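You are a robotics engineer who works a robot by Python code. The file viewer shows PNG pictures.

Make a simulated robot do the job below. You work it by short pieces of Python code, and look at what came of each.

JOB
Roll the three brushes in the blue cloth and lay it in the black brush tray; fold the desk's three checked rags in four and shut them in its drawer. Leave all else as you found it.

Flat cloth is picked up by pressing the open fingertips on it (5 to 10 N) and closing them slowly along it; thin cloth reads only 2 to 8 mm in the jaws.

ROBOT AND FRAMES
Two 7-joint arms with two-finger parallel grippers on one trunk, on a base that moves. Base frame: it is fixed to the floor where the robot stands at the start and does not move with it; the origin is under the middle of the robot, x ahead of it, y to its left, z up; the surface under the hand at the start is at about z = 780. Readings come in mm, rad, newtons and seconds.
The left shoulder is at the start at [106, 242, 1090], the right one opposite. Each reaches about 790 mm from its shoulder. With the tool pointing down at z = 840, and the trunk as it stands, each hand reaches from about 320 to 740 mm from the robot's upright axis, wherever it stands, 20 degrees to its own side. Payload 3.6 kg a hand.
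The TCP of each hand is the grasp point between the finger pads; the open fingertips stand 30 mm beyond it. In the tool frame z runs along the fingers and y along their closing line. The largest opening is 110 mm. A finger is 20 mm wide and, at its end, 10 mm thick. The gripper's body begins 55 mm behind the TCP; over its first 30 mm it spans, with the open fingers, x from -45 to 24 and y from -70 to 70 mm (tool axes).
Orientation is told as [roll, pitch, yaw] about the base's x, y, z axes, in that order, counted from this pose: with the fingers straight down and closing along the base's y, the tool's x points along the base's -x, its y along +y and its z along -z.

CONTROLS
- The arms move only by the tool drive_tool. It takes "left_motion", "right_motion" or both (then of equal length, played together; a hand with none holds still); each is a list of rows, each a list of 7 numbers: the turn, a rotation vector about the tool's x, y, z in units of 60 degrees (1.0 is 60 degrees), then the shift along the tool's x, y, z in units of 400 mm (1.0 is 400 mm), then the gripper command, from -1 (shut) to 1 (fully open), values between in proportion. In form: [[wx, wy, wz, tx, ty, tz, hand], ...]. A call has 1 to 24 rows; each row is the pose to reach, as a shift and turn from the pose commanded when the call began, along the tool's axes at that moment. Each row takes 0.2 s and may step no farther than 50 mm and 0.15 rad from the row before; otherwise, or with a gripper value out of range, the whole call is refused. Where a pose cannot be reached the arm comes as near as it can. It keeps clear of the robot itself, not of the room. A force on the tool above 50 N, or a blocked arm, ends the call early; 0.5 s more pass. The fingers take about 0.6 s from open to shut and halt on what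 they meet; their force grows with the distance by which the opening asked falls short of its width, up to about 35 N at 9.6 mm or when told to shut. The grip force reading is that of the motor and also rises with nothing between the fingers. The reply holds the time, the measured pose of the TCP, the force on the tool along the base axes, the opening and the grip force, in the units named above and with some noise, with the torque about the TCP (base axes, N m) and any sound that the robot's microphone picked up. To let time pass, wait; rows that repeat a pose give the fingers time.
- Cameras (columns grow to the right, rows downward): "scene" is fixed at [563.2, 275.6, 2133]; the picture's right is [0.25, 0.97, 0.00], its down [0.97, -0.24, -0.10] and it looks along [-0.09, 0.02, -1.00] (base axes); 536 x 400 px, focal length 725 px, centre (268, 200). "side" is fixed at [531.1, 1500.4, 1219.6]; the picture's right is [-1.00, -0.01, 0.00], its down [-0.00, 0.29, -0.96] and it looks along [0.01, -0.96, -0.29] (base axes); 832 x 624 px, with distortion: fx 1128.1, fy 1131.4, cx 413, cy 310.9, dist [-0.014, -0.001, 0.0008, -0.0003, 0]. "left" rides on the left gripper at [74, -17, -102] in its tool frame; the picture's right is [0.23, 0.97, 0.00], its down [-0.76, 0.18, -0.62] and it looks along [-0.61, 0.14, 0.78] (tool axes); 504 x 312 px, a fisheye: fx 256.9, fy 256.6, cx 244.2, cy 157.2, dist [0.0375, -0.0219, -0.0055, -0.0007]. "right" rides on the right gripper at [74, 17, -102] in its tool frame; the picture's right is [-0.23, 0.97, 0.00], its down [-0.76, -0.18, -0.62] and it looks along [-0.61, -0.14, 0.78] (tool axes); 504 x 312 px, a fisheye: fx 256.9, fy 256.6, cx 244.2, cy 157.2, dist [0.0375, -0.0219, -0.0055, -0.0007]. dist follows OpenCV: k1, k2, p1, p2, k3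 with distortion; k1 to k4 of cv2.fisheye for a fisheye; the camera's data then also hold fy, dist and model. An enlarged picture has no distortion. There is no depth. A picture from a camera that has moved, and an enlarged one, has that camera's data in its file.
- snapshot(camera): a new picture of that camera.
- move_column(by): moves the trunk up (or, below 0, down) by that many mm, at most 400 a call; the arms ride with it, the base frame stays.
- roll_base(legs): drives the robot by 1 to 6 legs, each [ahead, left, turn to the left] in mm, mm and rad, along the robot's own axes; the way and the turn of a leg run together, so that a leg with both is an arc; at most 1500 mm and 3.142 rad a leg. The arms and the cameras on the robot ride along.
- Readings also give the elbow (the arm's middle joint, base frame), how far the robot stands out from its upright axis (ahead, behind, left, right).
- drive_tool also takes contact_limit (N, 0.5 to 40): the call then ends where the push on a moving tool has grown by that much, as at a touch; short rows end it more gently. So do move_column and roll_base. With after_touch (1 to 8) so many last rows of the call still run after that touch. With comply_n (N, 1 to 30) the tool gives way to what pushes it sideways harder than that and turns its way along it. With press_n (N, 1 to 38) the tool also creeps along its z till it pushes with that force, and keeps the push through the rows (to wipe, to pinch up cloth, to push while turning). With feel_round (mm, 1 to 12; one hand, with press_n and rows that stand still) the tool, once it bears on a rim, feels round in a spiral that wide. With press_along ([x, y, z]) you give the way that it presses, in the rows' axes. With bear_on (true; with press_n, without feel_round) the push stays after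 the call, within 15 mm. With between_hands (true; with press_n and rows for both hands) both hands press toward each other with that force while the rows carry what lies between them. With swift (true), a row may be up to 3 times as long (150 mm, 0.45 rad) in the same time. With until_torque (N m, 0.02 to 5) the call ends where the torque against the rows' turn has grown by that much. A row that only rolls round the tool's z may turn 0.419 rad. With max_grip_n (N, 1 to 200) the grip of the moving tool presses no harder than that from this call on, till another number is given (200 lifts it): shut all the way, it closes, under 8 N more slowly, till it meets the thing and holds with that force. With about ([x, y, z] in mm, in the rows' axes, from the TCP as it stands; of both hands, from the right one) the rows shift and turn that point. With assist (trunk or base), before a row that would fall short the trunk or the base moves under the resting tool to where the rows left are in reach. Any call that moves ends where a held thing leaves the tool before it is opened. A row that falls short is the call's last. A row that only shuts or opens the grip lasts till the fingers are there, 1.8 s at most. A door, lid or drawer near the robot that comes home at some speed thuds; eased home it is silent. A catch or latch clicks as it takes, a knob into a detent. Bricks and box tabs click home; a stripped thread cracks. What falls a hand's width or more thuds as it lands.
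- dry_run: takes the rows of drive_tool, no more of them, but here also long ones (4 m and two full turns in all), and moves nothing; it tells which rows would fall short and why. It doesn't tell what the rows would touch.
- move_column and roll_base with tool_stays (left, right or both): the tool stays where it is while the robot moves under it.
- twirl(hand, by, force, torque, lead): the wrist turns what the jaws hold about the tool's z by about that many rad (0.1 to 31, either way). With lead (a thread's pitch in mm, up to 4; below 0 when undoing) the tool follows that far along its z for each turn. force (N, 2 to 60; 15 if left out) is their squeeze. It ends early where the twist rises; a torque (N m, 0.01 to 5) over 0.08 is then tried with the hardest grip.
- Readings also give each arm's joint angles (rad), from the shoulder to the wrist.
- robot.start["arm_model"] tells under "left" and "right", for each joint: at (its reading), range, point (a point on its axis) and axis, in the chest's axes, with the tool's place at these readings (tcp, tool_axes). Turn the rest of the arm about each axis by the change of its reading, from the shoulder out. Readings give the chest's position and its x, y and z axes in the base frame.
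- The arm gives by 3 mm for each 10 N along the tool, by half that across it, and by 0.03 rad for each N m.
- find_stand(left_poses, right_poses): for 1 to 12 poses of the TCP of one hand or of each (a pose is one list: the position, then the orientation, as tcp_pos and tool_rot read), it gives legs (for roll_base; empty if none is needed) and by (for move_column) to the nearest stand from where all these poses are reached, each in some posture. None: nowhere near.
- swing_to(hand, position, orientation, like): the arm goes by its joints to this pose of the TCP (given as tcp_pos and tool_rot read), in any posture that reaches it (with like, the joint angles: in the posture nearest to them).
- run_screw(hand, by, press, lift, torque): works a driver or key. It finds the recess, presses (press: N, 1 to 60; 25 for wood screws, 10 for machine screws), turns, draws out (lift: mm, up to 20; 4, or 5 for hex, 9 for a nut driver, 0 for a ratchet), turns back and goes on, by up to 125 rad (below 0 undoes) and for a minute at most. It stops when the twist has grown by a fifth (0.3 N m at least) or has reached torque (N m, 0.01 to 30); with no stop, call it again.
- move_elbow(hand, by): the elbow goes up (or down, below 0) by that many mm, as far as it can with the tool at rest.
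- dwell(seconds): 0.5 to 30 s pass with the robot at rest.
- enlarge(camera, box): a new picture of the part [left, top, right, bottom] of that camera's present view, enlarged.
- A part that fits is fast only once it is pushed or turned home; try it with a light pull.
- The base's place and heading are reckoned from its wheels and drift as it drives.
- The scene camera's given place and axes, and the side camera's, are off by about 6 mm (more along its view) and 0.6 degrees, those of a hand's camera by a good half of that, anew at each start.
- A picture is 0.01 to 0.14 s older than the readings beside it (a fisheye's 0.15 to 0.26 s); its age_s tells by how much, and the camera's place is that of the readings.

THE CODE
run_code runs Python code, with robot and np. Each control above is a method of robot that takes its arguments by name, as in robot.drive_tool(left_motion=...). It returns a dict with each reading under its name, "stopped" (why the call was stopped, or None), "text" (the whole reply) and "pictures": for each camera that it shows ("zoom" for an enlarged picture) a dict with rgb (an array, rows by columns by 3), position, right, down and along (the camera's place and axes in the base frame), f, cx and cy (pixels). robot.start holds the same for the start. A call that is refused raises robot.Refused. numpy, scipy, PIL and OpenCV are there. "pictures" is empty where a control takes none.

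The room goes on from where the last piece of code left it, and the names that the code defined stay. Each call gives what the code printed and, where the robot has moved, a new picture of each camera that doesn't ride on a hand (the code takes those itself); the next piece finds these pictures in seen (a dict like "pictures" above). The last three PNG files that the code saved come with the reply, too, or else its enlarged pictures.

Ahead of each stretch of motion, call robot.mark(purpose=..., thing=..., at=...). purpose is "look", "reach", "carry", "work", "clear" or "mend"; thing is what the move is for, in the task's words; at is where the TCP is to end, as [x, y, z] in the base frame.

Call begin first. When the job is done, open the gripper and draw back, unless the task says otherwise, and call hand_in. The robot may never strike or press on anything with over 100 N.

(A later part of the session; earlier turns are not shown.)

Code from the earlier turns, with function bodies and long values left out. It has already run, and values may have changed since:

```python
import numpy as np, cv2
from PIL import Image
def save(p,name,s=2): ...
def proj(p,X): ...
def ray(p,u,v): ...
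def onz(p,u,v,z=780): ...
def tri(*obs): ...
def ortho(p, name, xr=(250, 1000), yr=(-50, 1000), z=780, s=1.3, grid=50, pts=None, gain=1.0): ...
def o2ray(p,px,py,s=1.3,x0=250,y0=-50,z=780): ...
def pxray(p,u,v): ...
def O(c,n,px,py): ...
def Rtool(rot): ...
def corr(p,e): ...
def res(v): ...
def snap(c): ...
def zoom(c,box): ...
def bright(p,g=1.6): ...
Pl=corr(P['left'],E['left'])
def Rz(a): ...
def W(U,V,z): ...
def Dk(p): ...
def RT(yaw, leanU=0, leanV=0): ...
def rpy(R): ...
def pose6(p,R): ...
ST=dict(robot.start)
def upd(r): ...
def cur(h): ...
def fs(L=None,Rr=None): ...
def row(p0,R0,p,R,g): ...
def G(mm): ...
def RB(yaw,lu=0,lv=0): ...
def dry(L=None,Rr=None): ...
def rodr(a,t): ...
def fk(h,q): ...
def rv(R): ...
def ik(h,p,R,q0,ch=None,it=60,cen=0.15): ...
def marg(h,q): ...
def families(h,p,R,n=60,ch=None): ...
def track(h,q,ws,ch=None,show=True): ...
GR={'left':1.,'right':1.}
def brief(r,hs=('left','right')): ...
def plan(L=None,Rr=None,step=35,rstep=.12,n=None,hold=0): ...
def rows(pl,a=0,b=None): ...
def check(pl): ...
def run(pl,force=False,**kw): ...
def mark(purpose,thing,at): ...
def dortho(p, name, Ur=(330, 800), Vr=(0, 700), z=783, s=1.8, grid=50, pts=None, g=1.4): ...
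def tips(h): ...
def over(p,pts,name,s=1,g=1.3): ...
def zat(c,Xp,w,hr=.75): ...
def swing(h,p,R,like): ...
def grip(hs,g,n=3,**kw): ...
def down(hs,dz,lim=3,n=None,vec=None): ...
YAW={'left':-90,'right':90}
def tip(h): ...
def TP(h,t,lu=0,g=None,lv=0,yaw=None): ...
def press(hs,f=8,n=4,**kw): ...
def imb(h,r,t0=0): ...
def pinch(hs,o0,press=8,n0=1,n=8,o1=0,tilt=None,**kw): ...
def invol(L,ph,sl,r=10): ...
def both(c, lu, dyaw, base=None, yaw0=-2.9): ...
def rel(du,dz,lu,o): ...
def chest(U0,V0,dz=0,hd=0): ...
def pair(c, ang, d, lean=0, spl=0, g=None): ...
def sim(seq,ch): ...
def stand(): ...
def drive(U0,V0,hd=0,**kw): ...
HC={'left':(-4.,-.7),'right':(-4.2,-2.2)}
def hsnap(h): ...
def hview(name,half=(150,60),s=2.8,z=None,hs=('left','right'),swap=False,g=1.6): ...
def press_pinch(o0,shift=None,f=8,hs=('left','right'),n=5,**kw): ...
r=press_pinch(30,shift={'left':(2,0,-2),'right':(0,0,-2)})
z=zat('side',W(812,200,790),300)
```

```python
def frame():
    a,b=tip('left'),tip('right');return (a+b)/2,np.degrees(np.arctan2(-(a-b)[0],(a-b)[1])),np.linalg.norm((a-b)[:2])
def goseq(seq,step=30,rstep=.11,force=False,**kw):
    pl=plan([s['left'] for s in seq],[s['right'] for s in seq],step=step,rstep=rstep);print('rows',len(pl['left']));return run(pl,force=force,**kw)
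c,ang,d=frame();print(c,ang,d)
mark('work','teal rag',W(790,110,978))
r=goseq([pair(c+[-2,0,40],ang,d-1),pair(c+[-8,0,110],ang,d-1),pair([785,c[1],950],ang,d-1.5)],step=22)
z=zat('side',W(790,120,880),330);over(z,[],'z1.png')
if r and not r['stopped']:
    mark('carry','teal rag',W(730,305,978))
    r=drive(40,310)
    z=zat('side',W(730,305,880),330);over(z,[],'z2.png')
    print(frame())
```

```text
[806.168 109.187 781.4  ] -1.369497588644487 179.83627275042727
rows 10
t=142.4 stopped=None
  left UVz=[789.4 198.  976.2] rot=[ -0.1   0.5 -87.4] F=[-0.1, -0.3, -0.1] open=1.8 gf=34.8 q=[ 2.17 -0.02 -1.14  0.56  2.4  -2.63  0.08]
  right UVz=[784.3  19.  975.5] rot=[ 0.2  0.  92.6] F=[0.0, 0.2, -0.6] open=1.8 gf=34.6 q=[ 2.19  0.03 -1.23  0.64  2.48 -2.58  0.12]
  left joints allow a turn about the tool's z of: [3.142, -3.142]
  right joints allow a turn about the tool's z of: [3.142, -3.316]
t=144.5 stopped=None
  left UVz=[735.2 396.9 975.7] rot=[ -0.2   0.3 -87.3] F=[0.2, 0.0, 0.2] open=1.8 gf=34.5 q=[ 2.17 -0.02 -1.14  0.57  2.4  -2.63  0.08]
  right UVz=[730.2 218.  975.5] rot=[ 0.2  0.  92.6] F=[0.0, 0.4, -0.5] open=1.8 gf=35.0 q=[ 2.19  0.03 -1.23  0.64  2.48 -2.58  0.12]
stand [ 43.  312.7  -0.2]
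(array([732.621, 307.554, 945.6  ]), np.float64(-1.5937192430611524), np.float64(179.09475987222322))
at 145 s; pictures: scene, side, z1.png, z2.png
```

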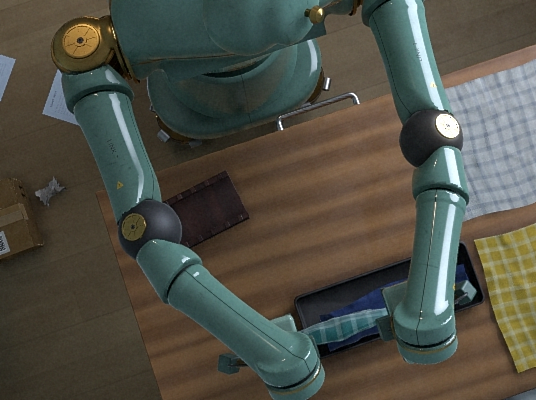

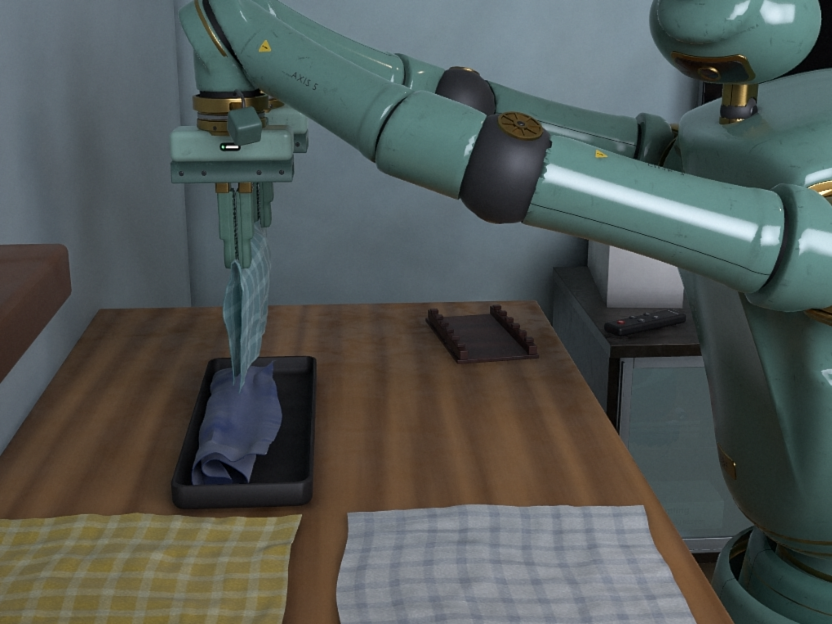

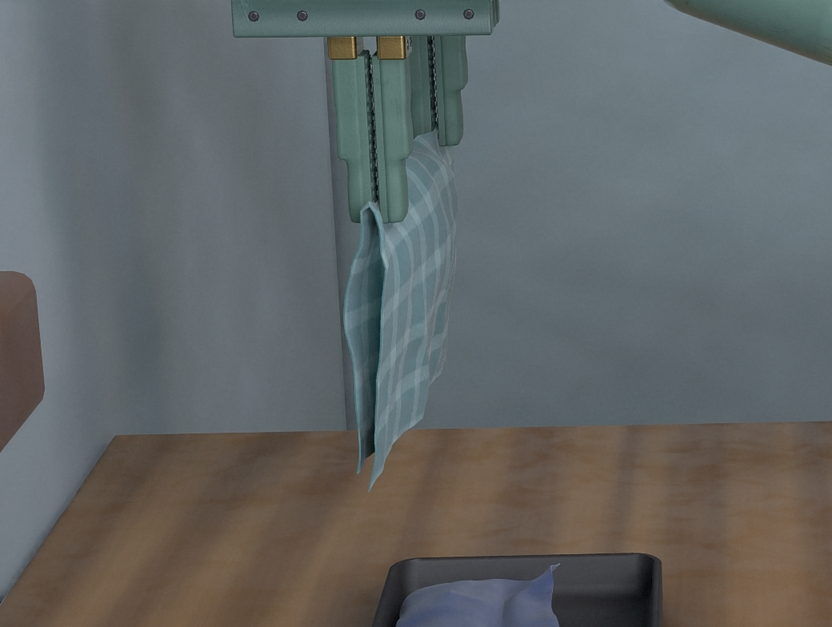

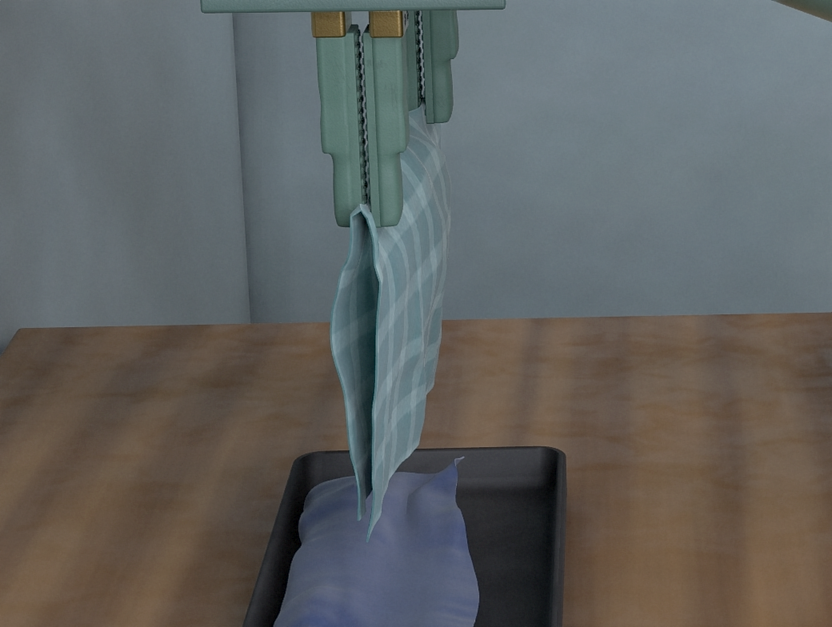

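```python
c,ang,d=frame()
mark('work','teal rag',W(516,386,820))
seq=[pair([690,300,946],-20,d),pair([630,283,945],-45,d),pair([570,262,938],-70,d),pair([522,246,918],-88,d),pair([516,248,900],-90,d),pair([516,280,882],-90,d,3),pair([516,322,843],-90,d,9),pair([516,360,808],-90,d,16),pair([516,380,793],-90,d,20)]
r=goseq(seq,step=22,rstep=.1)
zs=zat('scene',W(520,320,785),260);dortho(zs,'o1.png',Ur=(360,690),Vr=(170,480),s=2.5,z=783,grid=25,g=1.6)
pl_=hsnap('left');over(pl_,[],'o2.png',2,1.5);pr=hsnap('right');over(pr,[],'o3.png',2,1.5)
```

```text
rows 29
t=152.3 stopped=None
  left UVz=[605.8 390.6 821.9] rot=[  19.5   -0.1 -176. ] F=[0.1, -0.2, -0.2] open=1.8 gf=34.9 q=[ 1.53  0.48 -0.93  1.78  2.16 -2.17 -1.22]
  right UVz=[426.4 389.8 821. ] rot=[-19.9   0.3   3.6] F=[-0.1, 0.3, -0.4] open=1.8 gf=34.8 q=[ 2.43 -0.3  -1.85  1.64  2.67 -1.81  2.33]
  left joints allow a turn about the tool's z of: [2.094, -5.236]
  right joints allow a turn about the tool's z of: [1.047, -6.109]
at 152 s; pictures: scene, side, o1.png, o2.png, o3.png
```

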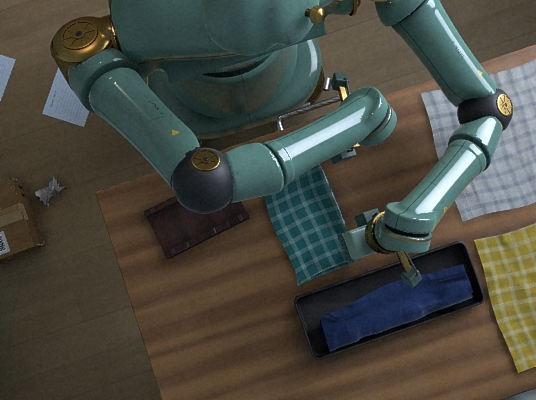

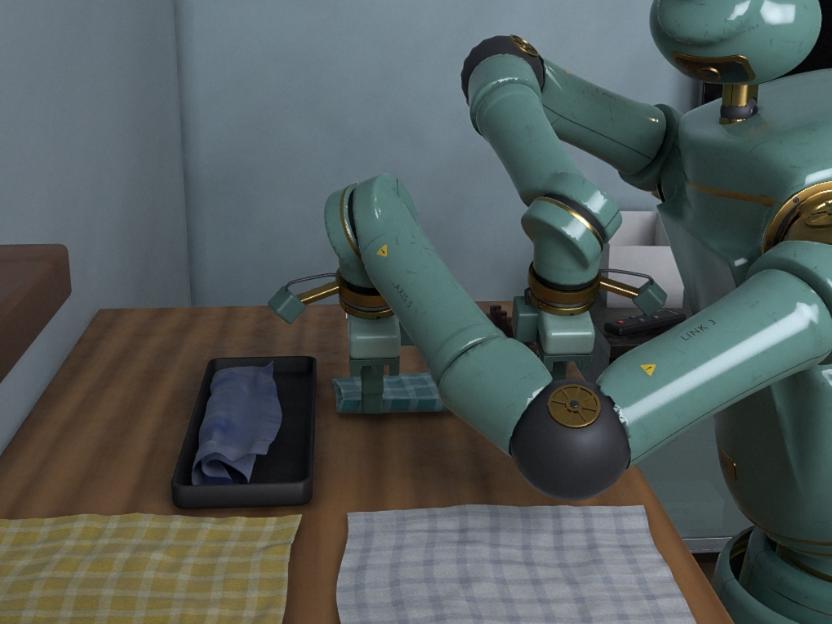

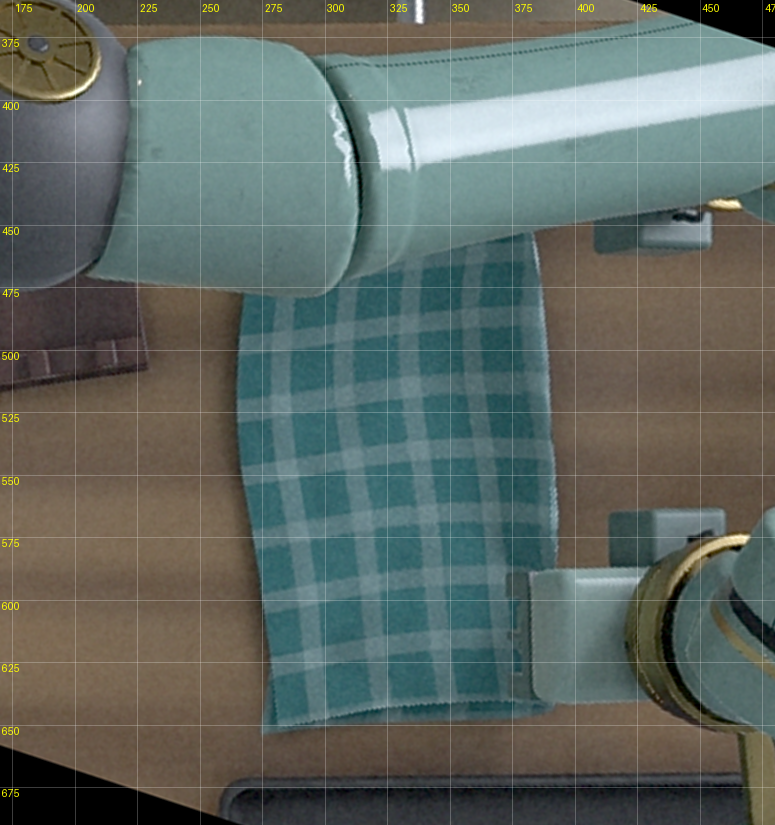

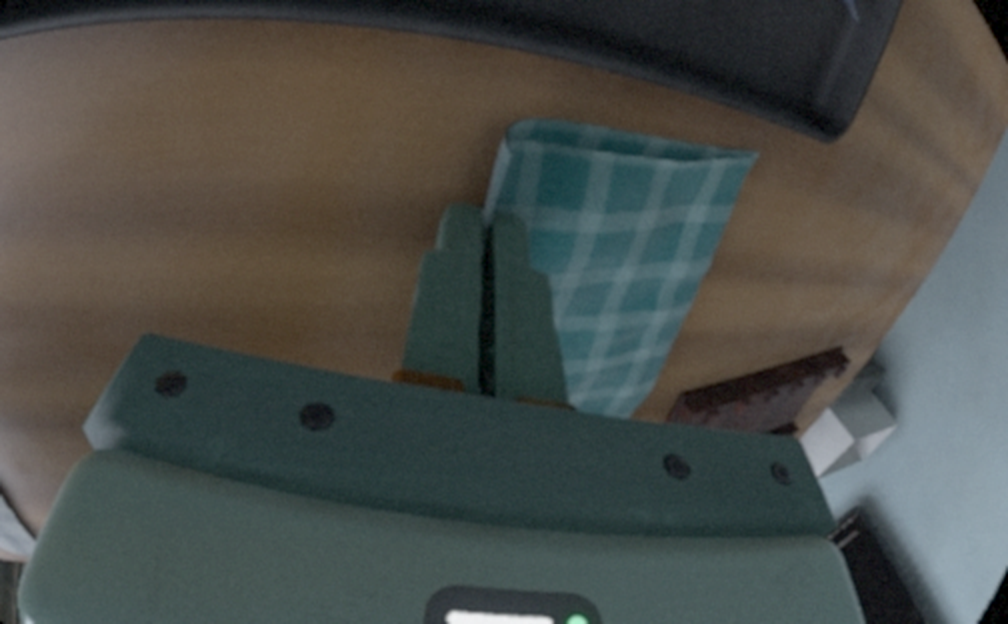

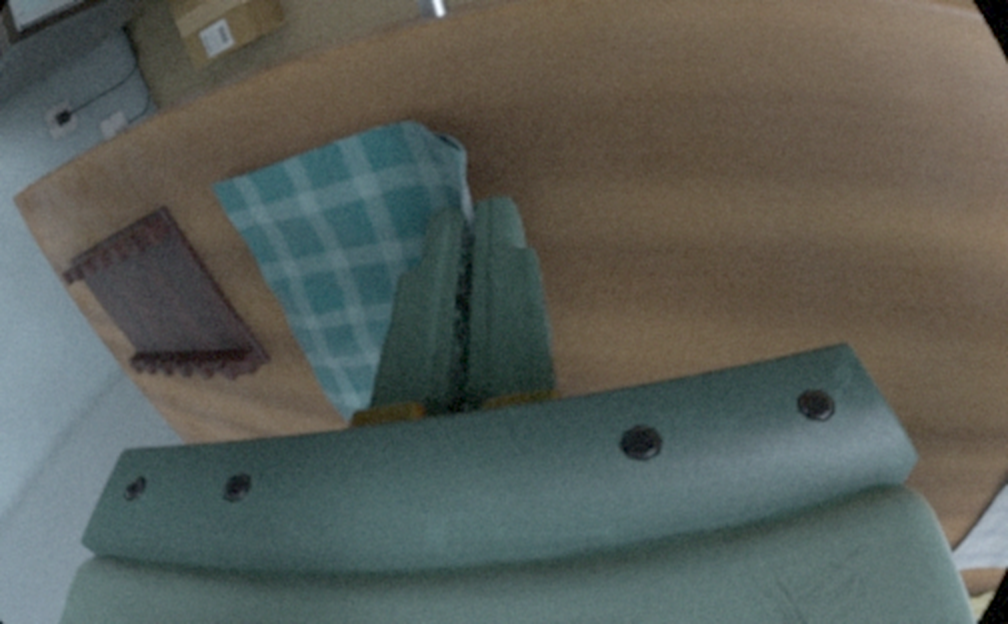

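```python
print(Dk(ST['left_elbow']),Dk(ST['right_elbow']))
mark('clear','teal rag',W(516,392,870))
grip(['left','right'],G(14),n=1)
c,ang,d=frame()
r=goseq([pair(c+[0,7,4],-90,d,17,g=G(16)),pair(c+[0,12,20],-90,d,9,g=G(24)),pair([512,388,840],-90,180,0,g=G(30))],step=16)
print(Dk(ST['left_elbow']),Dk(ST['right_elbow']))
zs=zat('scene',W(520,320,785),260);dortho(zs,'o1.png',Ur=(360,690),Vr=(170,480),s=2.5,z=783,grid=25,g=1.6)
dortho(Pl,'o2.png',Ur=(300,900),Vr=(560,1400),s=1.3,z=783,g=1.7)
pr=hsnap('right');over(pr,[],'o3.png',2,1.5)
```

```text
[465.015 673.933 876.   ] [ 455.774  185.53  1104.   ]
t=153.1 stopped=None
  left UVz=[605.8 391.1 821.5] rot=[  19.6    0.3 -176. ] F=[0.2, -0.1, 0.0] open=14.0 gf=0.0 q=[ 1.52  0.48 -0.92  1.79  2.15 -2.17 -1.23]
  right UVz=[426.9 390.6 820.7] rot=[-19.9   0.3   3.6] F=[0.0, 0.5, -0.5] open=13.7 gf=0.1 q=[ 2.43 -0.3  -1.85  1.64  2.67 -1.81  2.32]
  left_mean force: [0.05, -0.17, 0.03]
  right_mean force: [-0.02, 0.36, -0.43]
  left joints allow a turn about the tool's z of: [2.094, -5.236]
  right joints allow a turn about the tool's z of: [1.047, -6.109]
rows 6
t=154.7 stopped=None
  left UVz=[601.9 387.7 870.5] rot=[   0.1   -0.3 -176. ] F=[0.0, 0.1, 0.3] open=29.9 gf=0.1 q=[ 1.92  0.39 -1.26  1.67  2.46 -2.38 -0.96]
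  right UVz=[421.4 387.9 870. ] rot=[0.  0.1 4.1] F=[-0.3, 0.3, -0.3] open=29.5 gf=0.1 q=[ 2.42 -0.04 -1.66  1.88  2.46 -1.59  2.31]
  left joints allow a turn about the tool's z of: [2.269, -4.887]
  right joints allow a turn about the tool's z of: [1.222, -6.109]
[494.943 643.927 977.   ] [ 471.418  109.189 1116.8  ]
at 155 s; pictures: scene, side, o1.png, o2.png, o3.png
```

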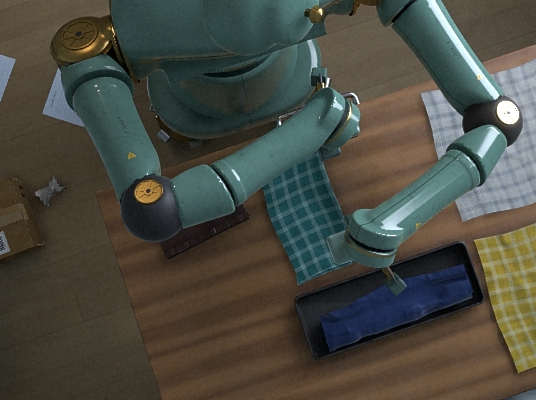

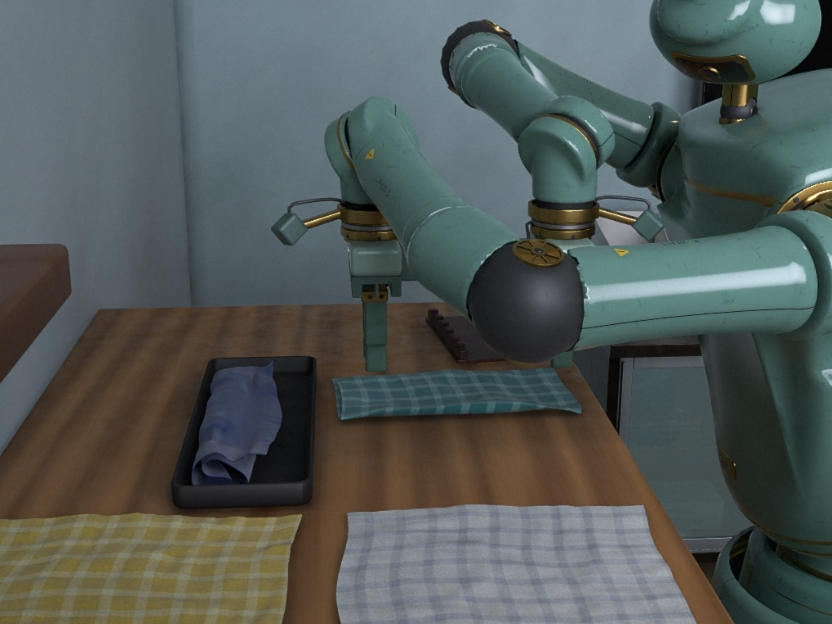

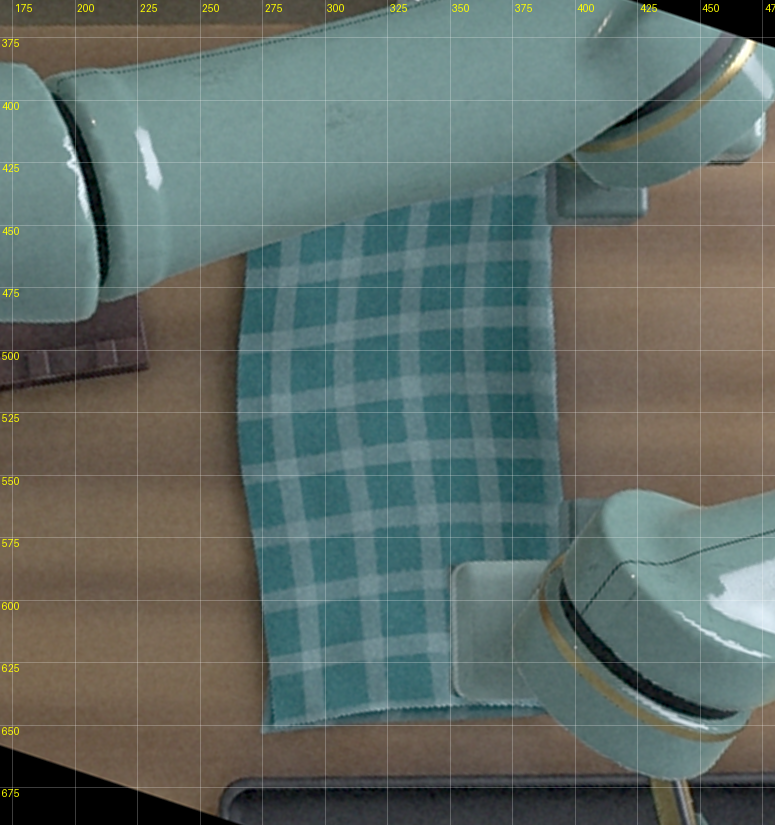

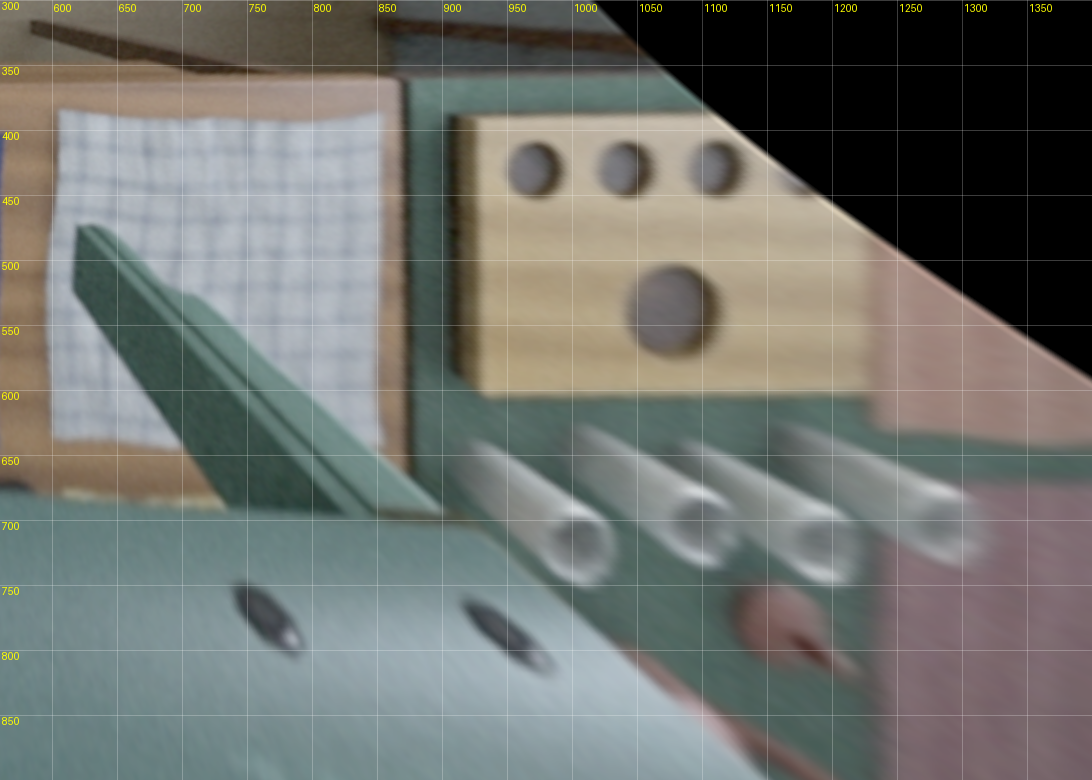

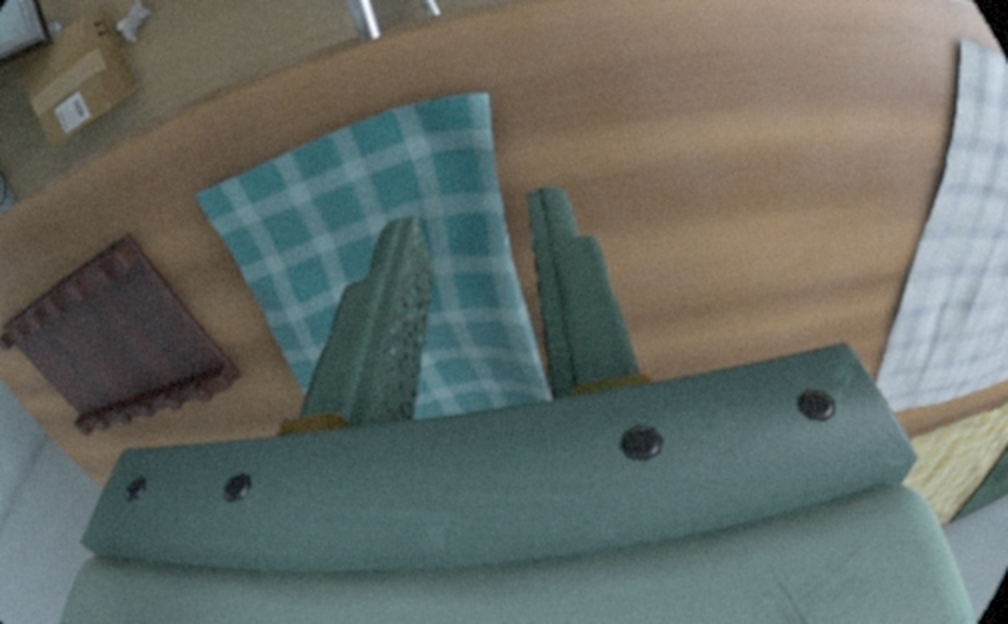

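```python
mark('reach','white rag',W(512,722,812))
r=drive(40,622)
if not r['stopped']:
    r=goseq([pair([511,716,820],-90,182,g=G(30)),pair([511,722,797],-90,184,g=G(30))],step=14)
    print(Dk(ST['left_elbow']),Dk(ST['right_elbow']),{h:tip(h).round(1) for h in YAW})
    hview('o1.png',half=(150,75),s=3.0,swap=True)
```

```text
t=157.1 stopped=None
  left UVz=[597.6 699.4 869.9] rot=[   0.2   -0.3 -176. ] F=[0.1, 0.1, 0.3] open=29.9 gf=0.0 q=[ 1.92  0.39 -1.26  1.67  2.46 -2.38 -0.96]
  right UVz=[417.4 699.6 870. ] rot=[-0.2  0.2  4.1] F=[0.1, 0.3, -0.6] open=29.5 gf=0.0 q=[ 2.43 -0.04 -1.66  1.88  2.47 -1.59  2.31]
stand [ 34.3 624.5  -0. ]
rows 6
t=158.7 stopped=None
  left UVz=[602.7 721.8 827.2] rot=[  -0.1   -0.2 -176. ] F=[0.2, -0.2, 0.3] open=29.9 gf=0.0 q=[ 1.79  0.45 -1.23  1.71  2.34 -2.36 -1.03]
  right UVz=[418.9 721.7 827. ] rot=[0.1 0.1 4. ] F=[-0.1, 0.1, 0.0] open=29.5 gf=0.0 q=[ 2.34 -0.12 -1.73  1.83  2.35 -1.52  2.31]
  left joints allow a turn about the tool's z of: [2.269, -5.061]
  right joints allow a turn about the tool's z of: [1.222, -6.109]
[482.326 973.449 941.   ] [ 473.313  445.74  1090.   ] {'left': array([602.6, 721.8, 797.2]), 'right': array([418.8, 721.7, 797. ])}
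at 159 s; pictures: scene, side, o1.png
```

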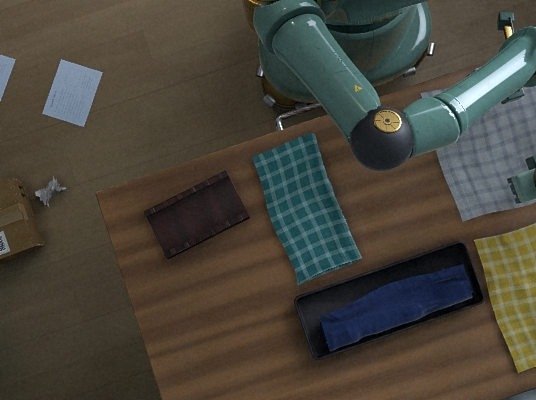

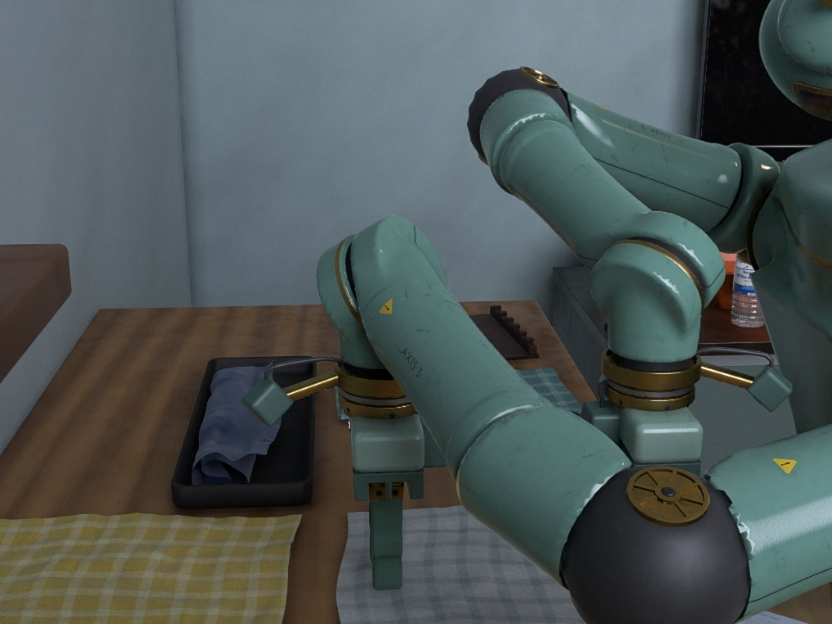

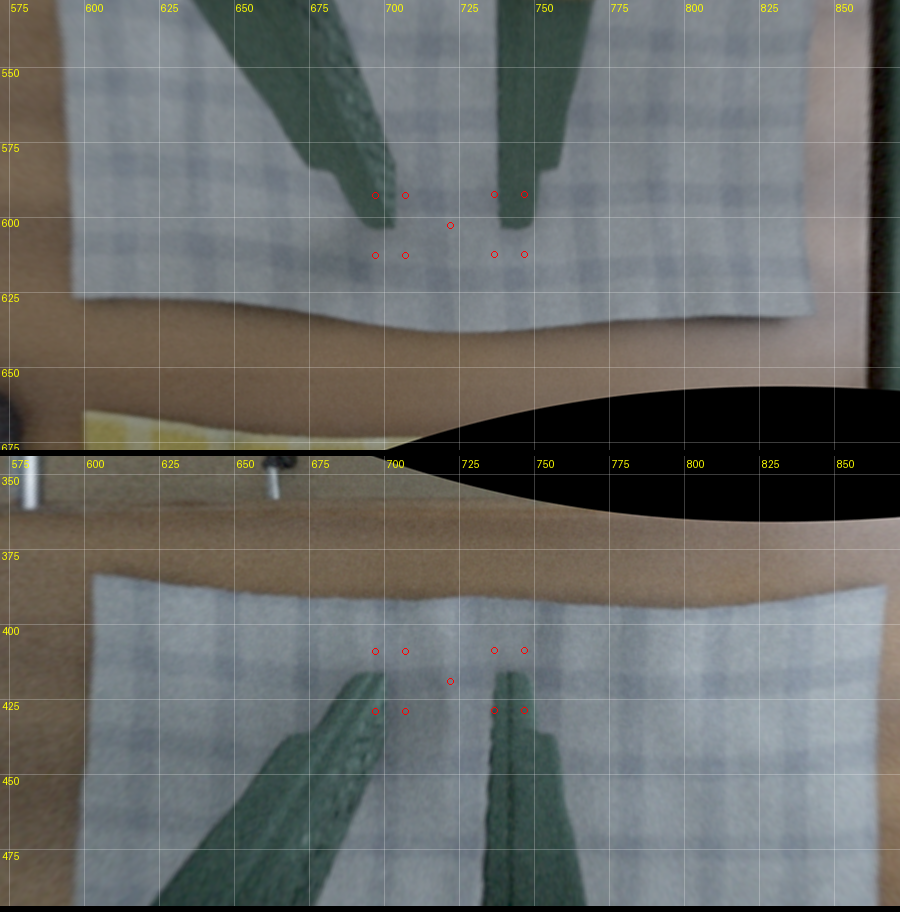

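```python
def RY(h,ang): return YAW[h]+ang
r=run(plan([TP('left',[605,718,786.5],0,yaw=-180)],[TP('right',[421,733.5,785.5],0,yaw=0)],step=8))
mark('work','white rag',W(513,726,812))
def pinch(hs,o0,press=8,tilt=None,os_=None,**kw):
    gs=[G(o) for o in (os_ or [o0,o0*.78,o0*.56,o0*.34,0,0])]
    a={h+'_motion':[[float((tilt or {}).get(h,0)/(np.pi/3)),0,0,0,0,0,g] for g in gs] for h in hs}
    r=upd(robot.drive_tool(**a,press_n=press,**kw))
    for h in hs: GR[h]=-1.
    brief(r,hs);return r
r=press_pinch(30)
hview('o1.png',half=(150,75),s=3.0,swap=True)
```

```text
t=160.1 stopped=None
  left UVz=[604.4 717.9 816.3] rot=[   0.1    0.2 -176. ] F=[0.2, -0.1, 0.1] open=29.9 gf=0.1 q=[ 1.76  0.44 -1.23  1.71  2.29 -2.34 -1.04]
  right UVz=[421.4 733.4 816.2] rot=[0.1 0.1 4. ] F=[-0.3, 0.1, -0.5] open=29.5 gf=0.1 q=[ 2.32 -0.16 -1.75  1.78  2.33 -1.52  2.3 ]
  left joints allow a turn about the tool's z of: [2.269, -5.061]
  right joints allow a turn about the tool's z of: [1.222, -6.109]
t=161.3 stopped=None
  left UVz=[604.7 717.7 812.2] rot=[   0.3    0.4 -175.9] F=[0.8, 1.5, 8.6] open=29.5 gf=0.1 q=[ 1.74  0.44 -1.22  1.71  2.27 -2.34 -1.06]
  right UVz=[420.9 733.8 812.7] rot=[0.2 0.1 4. ] F=[0.5, -0.8, 9.0] open=29.5 gf=0.1 q=[ 2.31 -0.17 -1.75  1.78  2.31 -1.51  2.3 ]
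  left_mean force: [0.54, 0.69, 4.69]
  right_mean force: [0.21, -0.2, 5.37]
  left joints allow a turn about the tool's z of: [2.269, -5.061]
  right joints allow a turn about the tool's z of: [1.396, -6.109]
tilt {'left': -0.005397216389007579, 'right': 0.0006440177850727978}
t=172.7 stopped=None
  left UVz=[604.8 717.3 812.1] rot=[   0.5    0.2 -176.2] F=[-1.3, 0.5, 7.6] open=2.2 gf=8.4 q=[ 1.74  0.44 -1.22  1.7   2.27 -2.33 -1.06]
  right UVz=[420.5 733.8 812.8] rot=[ 0.1 -0.1  4. ] F=[0.2, -1.3, 8.0] open=2.2 gf=9.2 q=[ 2.31 -0.17 -1.75  1.78  2.31 -1.51  2.3 ]
  left_mean force: [-0.92, 0.37, 7.81]
  right_mean force: [0.12, -1.11, 7.91]
  left joints allow a turn about the tool's z of: [2.269, -5.061]
  right joints allow a turn about the tool's z of: [1.396, -6.109]
at 173 s; pictures: scene, side, o1.png
```

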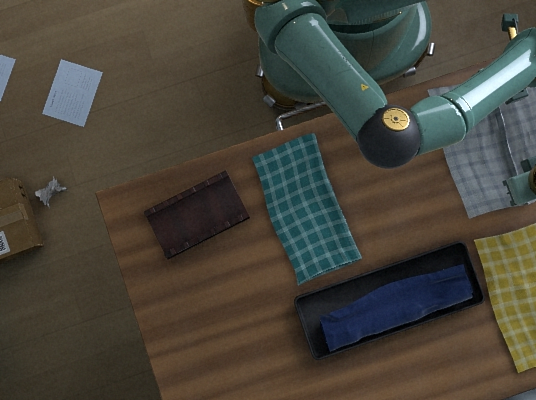

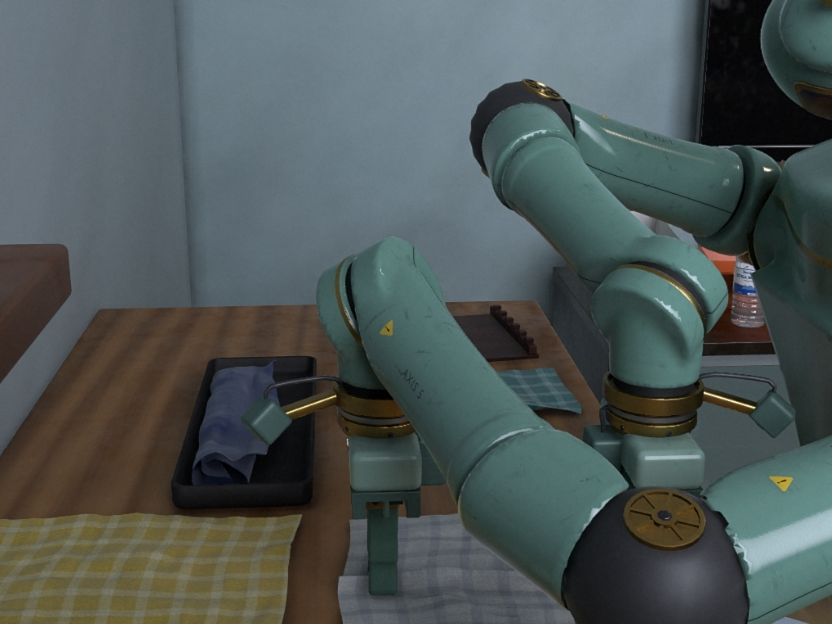

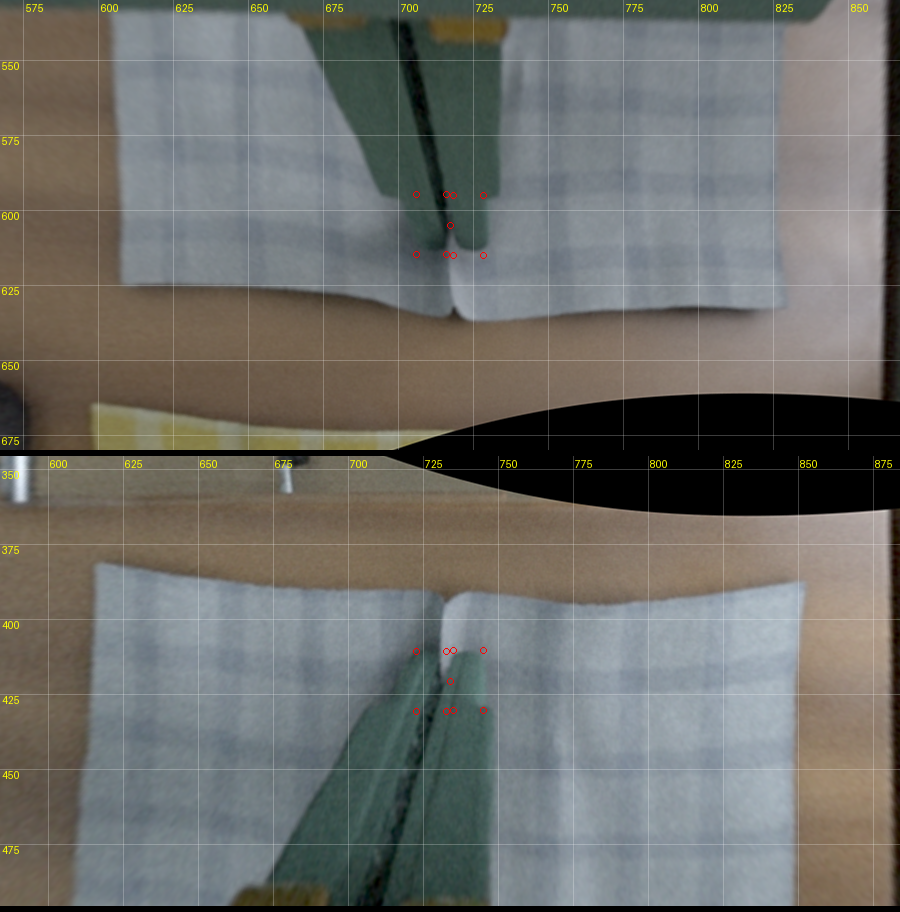

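```python
def rigid(c,dang=0,lean=0,ang0=0,shr=0,g=None,spl=0):
    # move the pair as it is held (T0: fingertips at the pinch) so that its middle comes to c
    m=(T0['left']+T0['right'])/2;Ra=Rz(np.radians(dang));base=pair(c,ang0+dang,0,lean,spl);out={}
    for h in YAW:
        off=T0[h]-m;off=off*(1-shr/2/np.linalg.norm(off));R=base[h][1]
        out[h]=(W(*(np.array(c,float)+Ra@off))-30*R[:,2],R,g)
    return out
T0={h:tip(h) for h in YAW};c,ang,d=frame()
mark('work','white rag',W(515,558,822))
k=dict(ang0=-90,shr=1)
seq=[rigid(c+[0,0,40],**k),rigid(c+[1,-1,100],**k),rigid([515,718,918],**k),rigid([515,700,903],**k),rigid([515,668,882],lean=-3,**k),rigid([515,626,843],lean=-8,**k),rigid([515,588,808],lean=-13,**k),rigid([515,567,792],lean=-16,**k)]
r=goseq(seq,step=20,rstep=.1)
print(Dk(ST['left_elbow']),Dk(ST['right_elbow']))
pl_=hsnap('left');over(pl_,[],'o2.png',2,1.5);pr=hsnap('right');over(pr,[],'o3.png',2,1.5)
```

```text
rows 21
t=177.4 stopped=None
  left UVz=[606.7 550.3 816.1] rot=[ -16.    -0.1 -175.9] F=[-1.9, 0.2, 0.2] open=2.2 gf=8.6 q=[ 1.99 -0.24 -1.55  1.    2.39 -2.38 -1.02]
  right UVz=[423.3 566.6 818.1] rot=[15.8 -0.1  3.5] F=[1.7, 0.0, -0.2] open=2.2 gf=9.2 q=[ 2.17  0.59 -1.69  2.41  2.02 -1.39  2.21]
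  left joints allow a turn about the tool's z of: [2.269, -4.538]
  right joints allow a turn about the tool's z of: [1.571, -5.934]
[485.834 761.72  989.9  ] [ 456.466  229.485 1036.1  ]
at 177 s; pictures: scene, side, o2.png, o3.png
```

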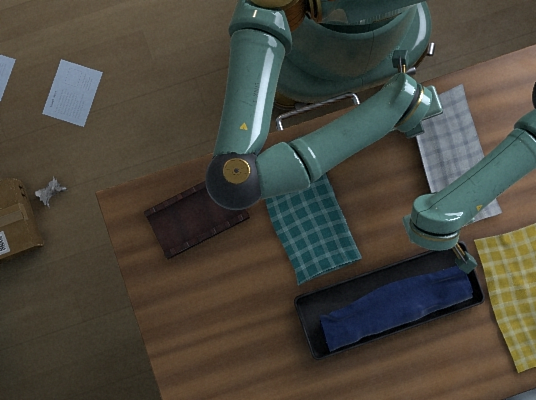

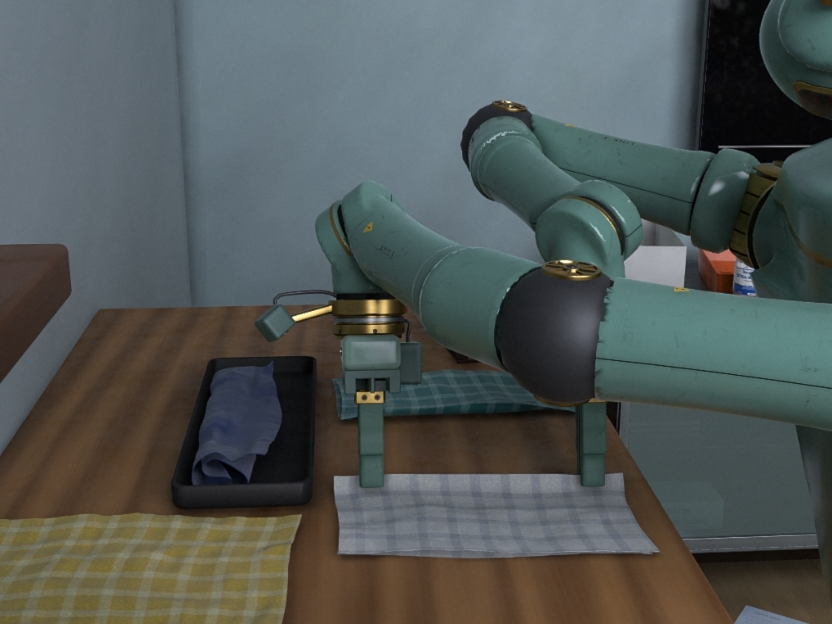

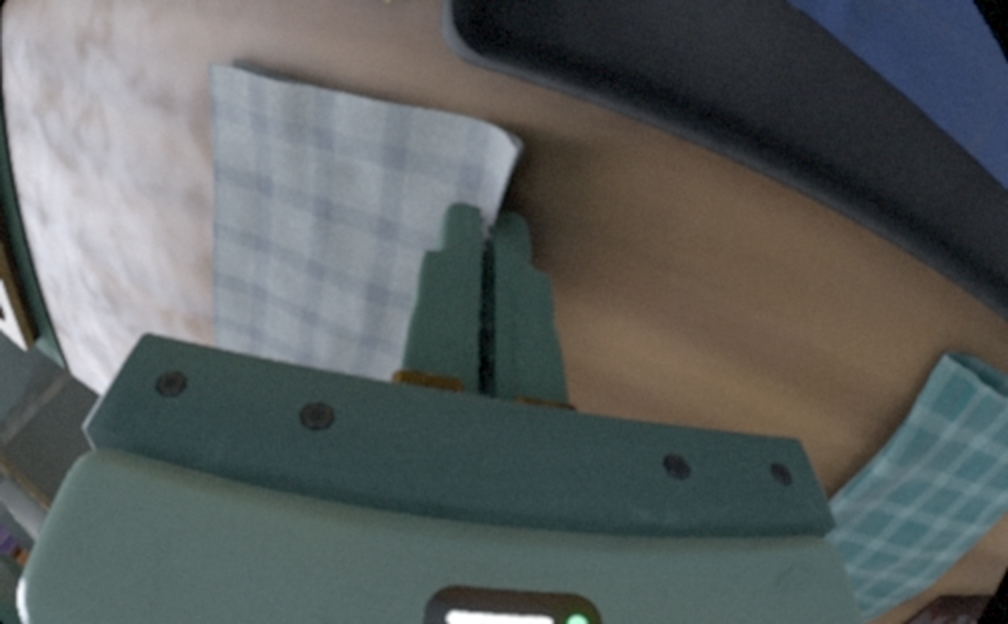

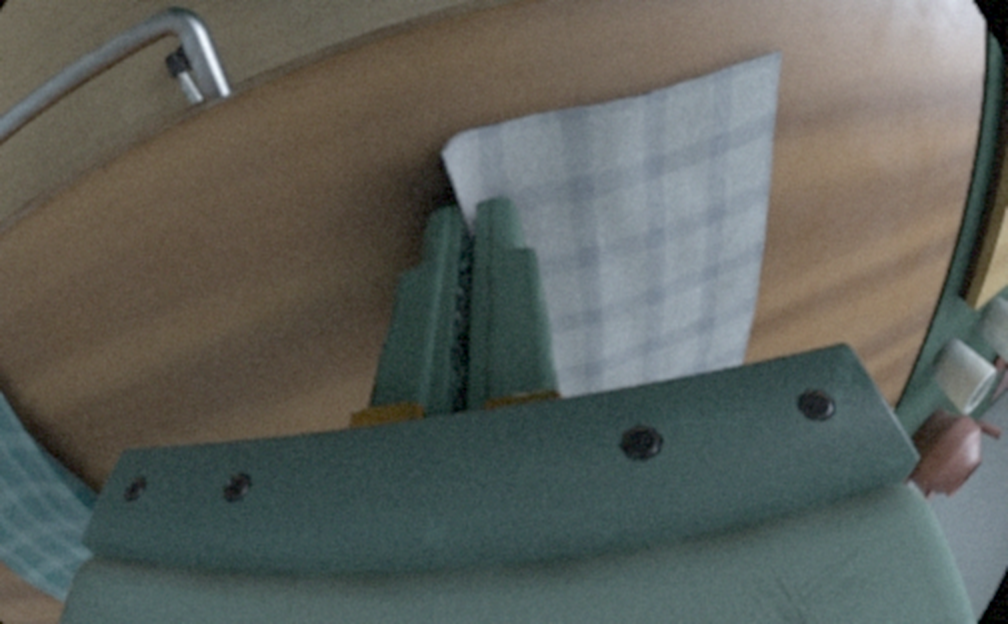

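```python
mark('clear','white rag',W(540,570,880))
grip(['left','right'],G(14),n=1)
T0={h:tip(h) for h in YAW};c,ang,d=frame()
seq=[rigid(c+[0,-6,4],lean=-14,ang0=-90,g=G(16)),rigid(c+[0,-8,22],lean=-7,ang0=-90,g=G(22)),pair([560,585,850],-62,184,g=G(30)),pair([640,610,856],-25,184,g=G(30)),pair([700,622,850],0,184,g=G(30))]
mark('reach','yellow rag',W(797,725,812))
r=goseq(seq,step=28,rstep=.12)
if r and not r['stopped']:
    r=drive(108,725)
    print(Dk(ST['left_elbow']),Dk(ST['right_elbow']),{h:tip(h).round(1) for h in YAW})
    ims=[dortho(hsnap(h),None,Ur=(640,970),Vr=(570,890),s=2,z=782,grid=25,g=1.6) for h in('right','left')]
    I=Image.new('RGB',(1290,660));I.paste(ims[0],(0,0));I.paste(ims[1],(650,0));I.save('o1.png')
    pl_=hsnap('left');over(pl_,[],'o2.png',2,1.5)
```

```text
t=177.9 stopped=None
  left UVz=[606.6 550.7 816.4] rot=[ -16.    -0.2 -175.9] F=[-0.2, -0.1, -0.1] open=14.0 gf=0.1 q=[ 1.99 -0.23 -1.55  1.    2.39 -2.38 -1.02]
  right UVz=[422.6 567.1 818.3] rot=[15.8 -0.1  3.5] F=[-0.1, 0.0, -0.1] open=14.0 gf=0.1 q=[ 2.17  0.59 -1.69  2.41  2.02 -1.39  2.22]
  left_mean force: [-0.76, -0.11, 0.06]
  right_mean force: [0.69, -0.04, -0.03]
  left joints allow a turn about the tool's z of: [2.269, -4.538]
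  right joints allow a turn about the tool's z of: [1.571, -5.934]
rows 18
t=182.1 stopped=None
  left UVz=[700.6 713.9 880.4] rot=[ -0.1  -0.1 -86.4] F=[-0.1, -0.3, 0.1] open=30.2 gf=0.1 q=[ 2.17  0.26 -1.64  1.13  2.44 -2.02 -0.03]
  right UVz=[700.4 530.3 879.2] rot=[ 0.   0.2 94.1] F=[-0.2, 0.1, -0.3] open=29.5 gf=0.1 q=[ 2.    0.23 -1.32  1.11  2.33 -2.3   0.14]
  left joints allow a turn about the tool's z of: [3.491, -3.316]
  right joints allow a turn about the tool's z of: [3.316, -3.491]
t=184.5 stopped=None
  left UVz=[775.4 814.  880.4] rot=[ -0.1  -0.1 -86.5] F=[0.2, -0.4, 0.0] open=30.2 gf=0.1 q=[ 2.17  0.26 -1.64  1.12  2.44 -2.02 -0.04]
  right UVz=[774.8 630.7 879.1] rot=[-0.1  0.1 94. ] F=[-0.1, 0.1, -0.3] open=29.5 gf=0.1 q=[ 2.    0.23 -1.32  1.11  2.33 -2.3   0.14]
stand [108.8 722.7  -0.2]
[ 568.306 1015.799 1043.   ] [ 571.98   436.006 1001.   ] {'left': array([775.3, 814. , 850.4]), 'right': array([774.8, 630.6, 849.1])}
at 185 s; pictures: scene, side, o1.png, o2.png
```

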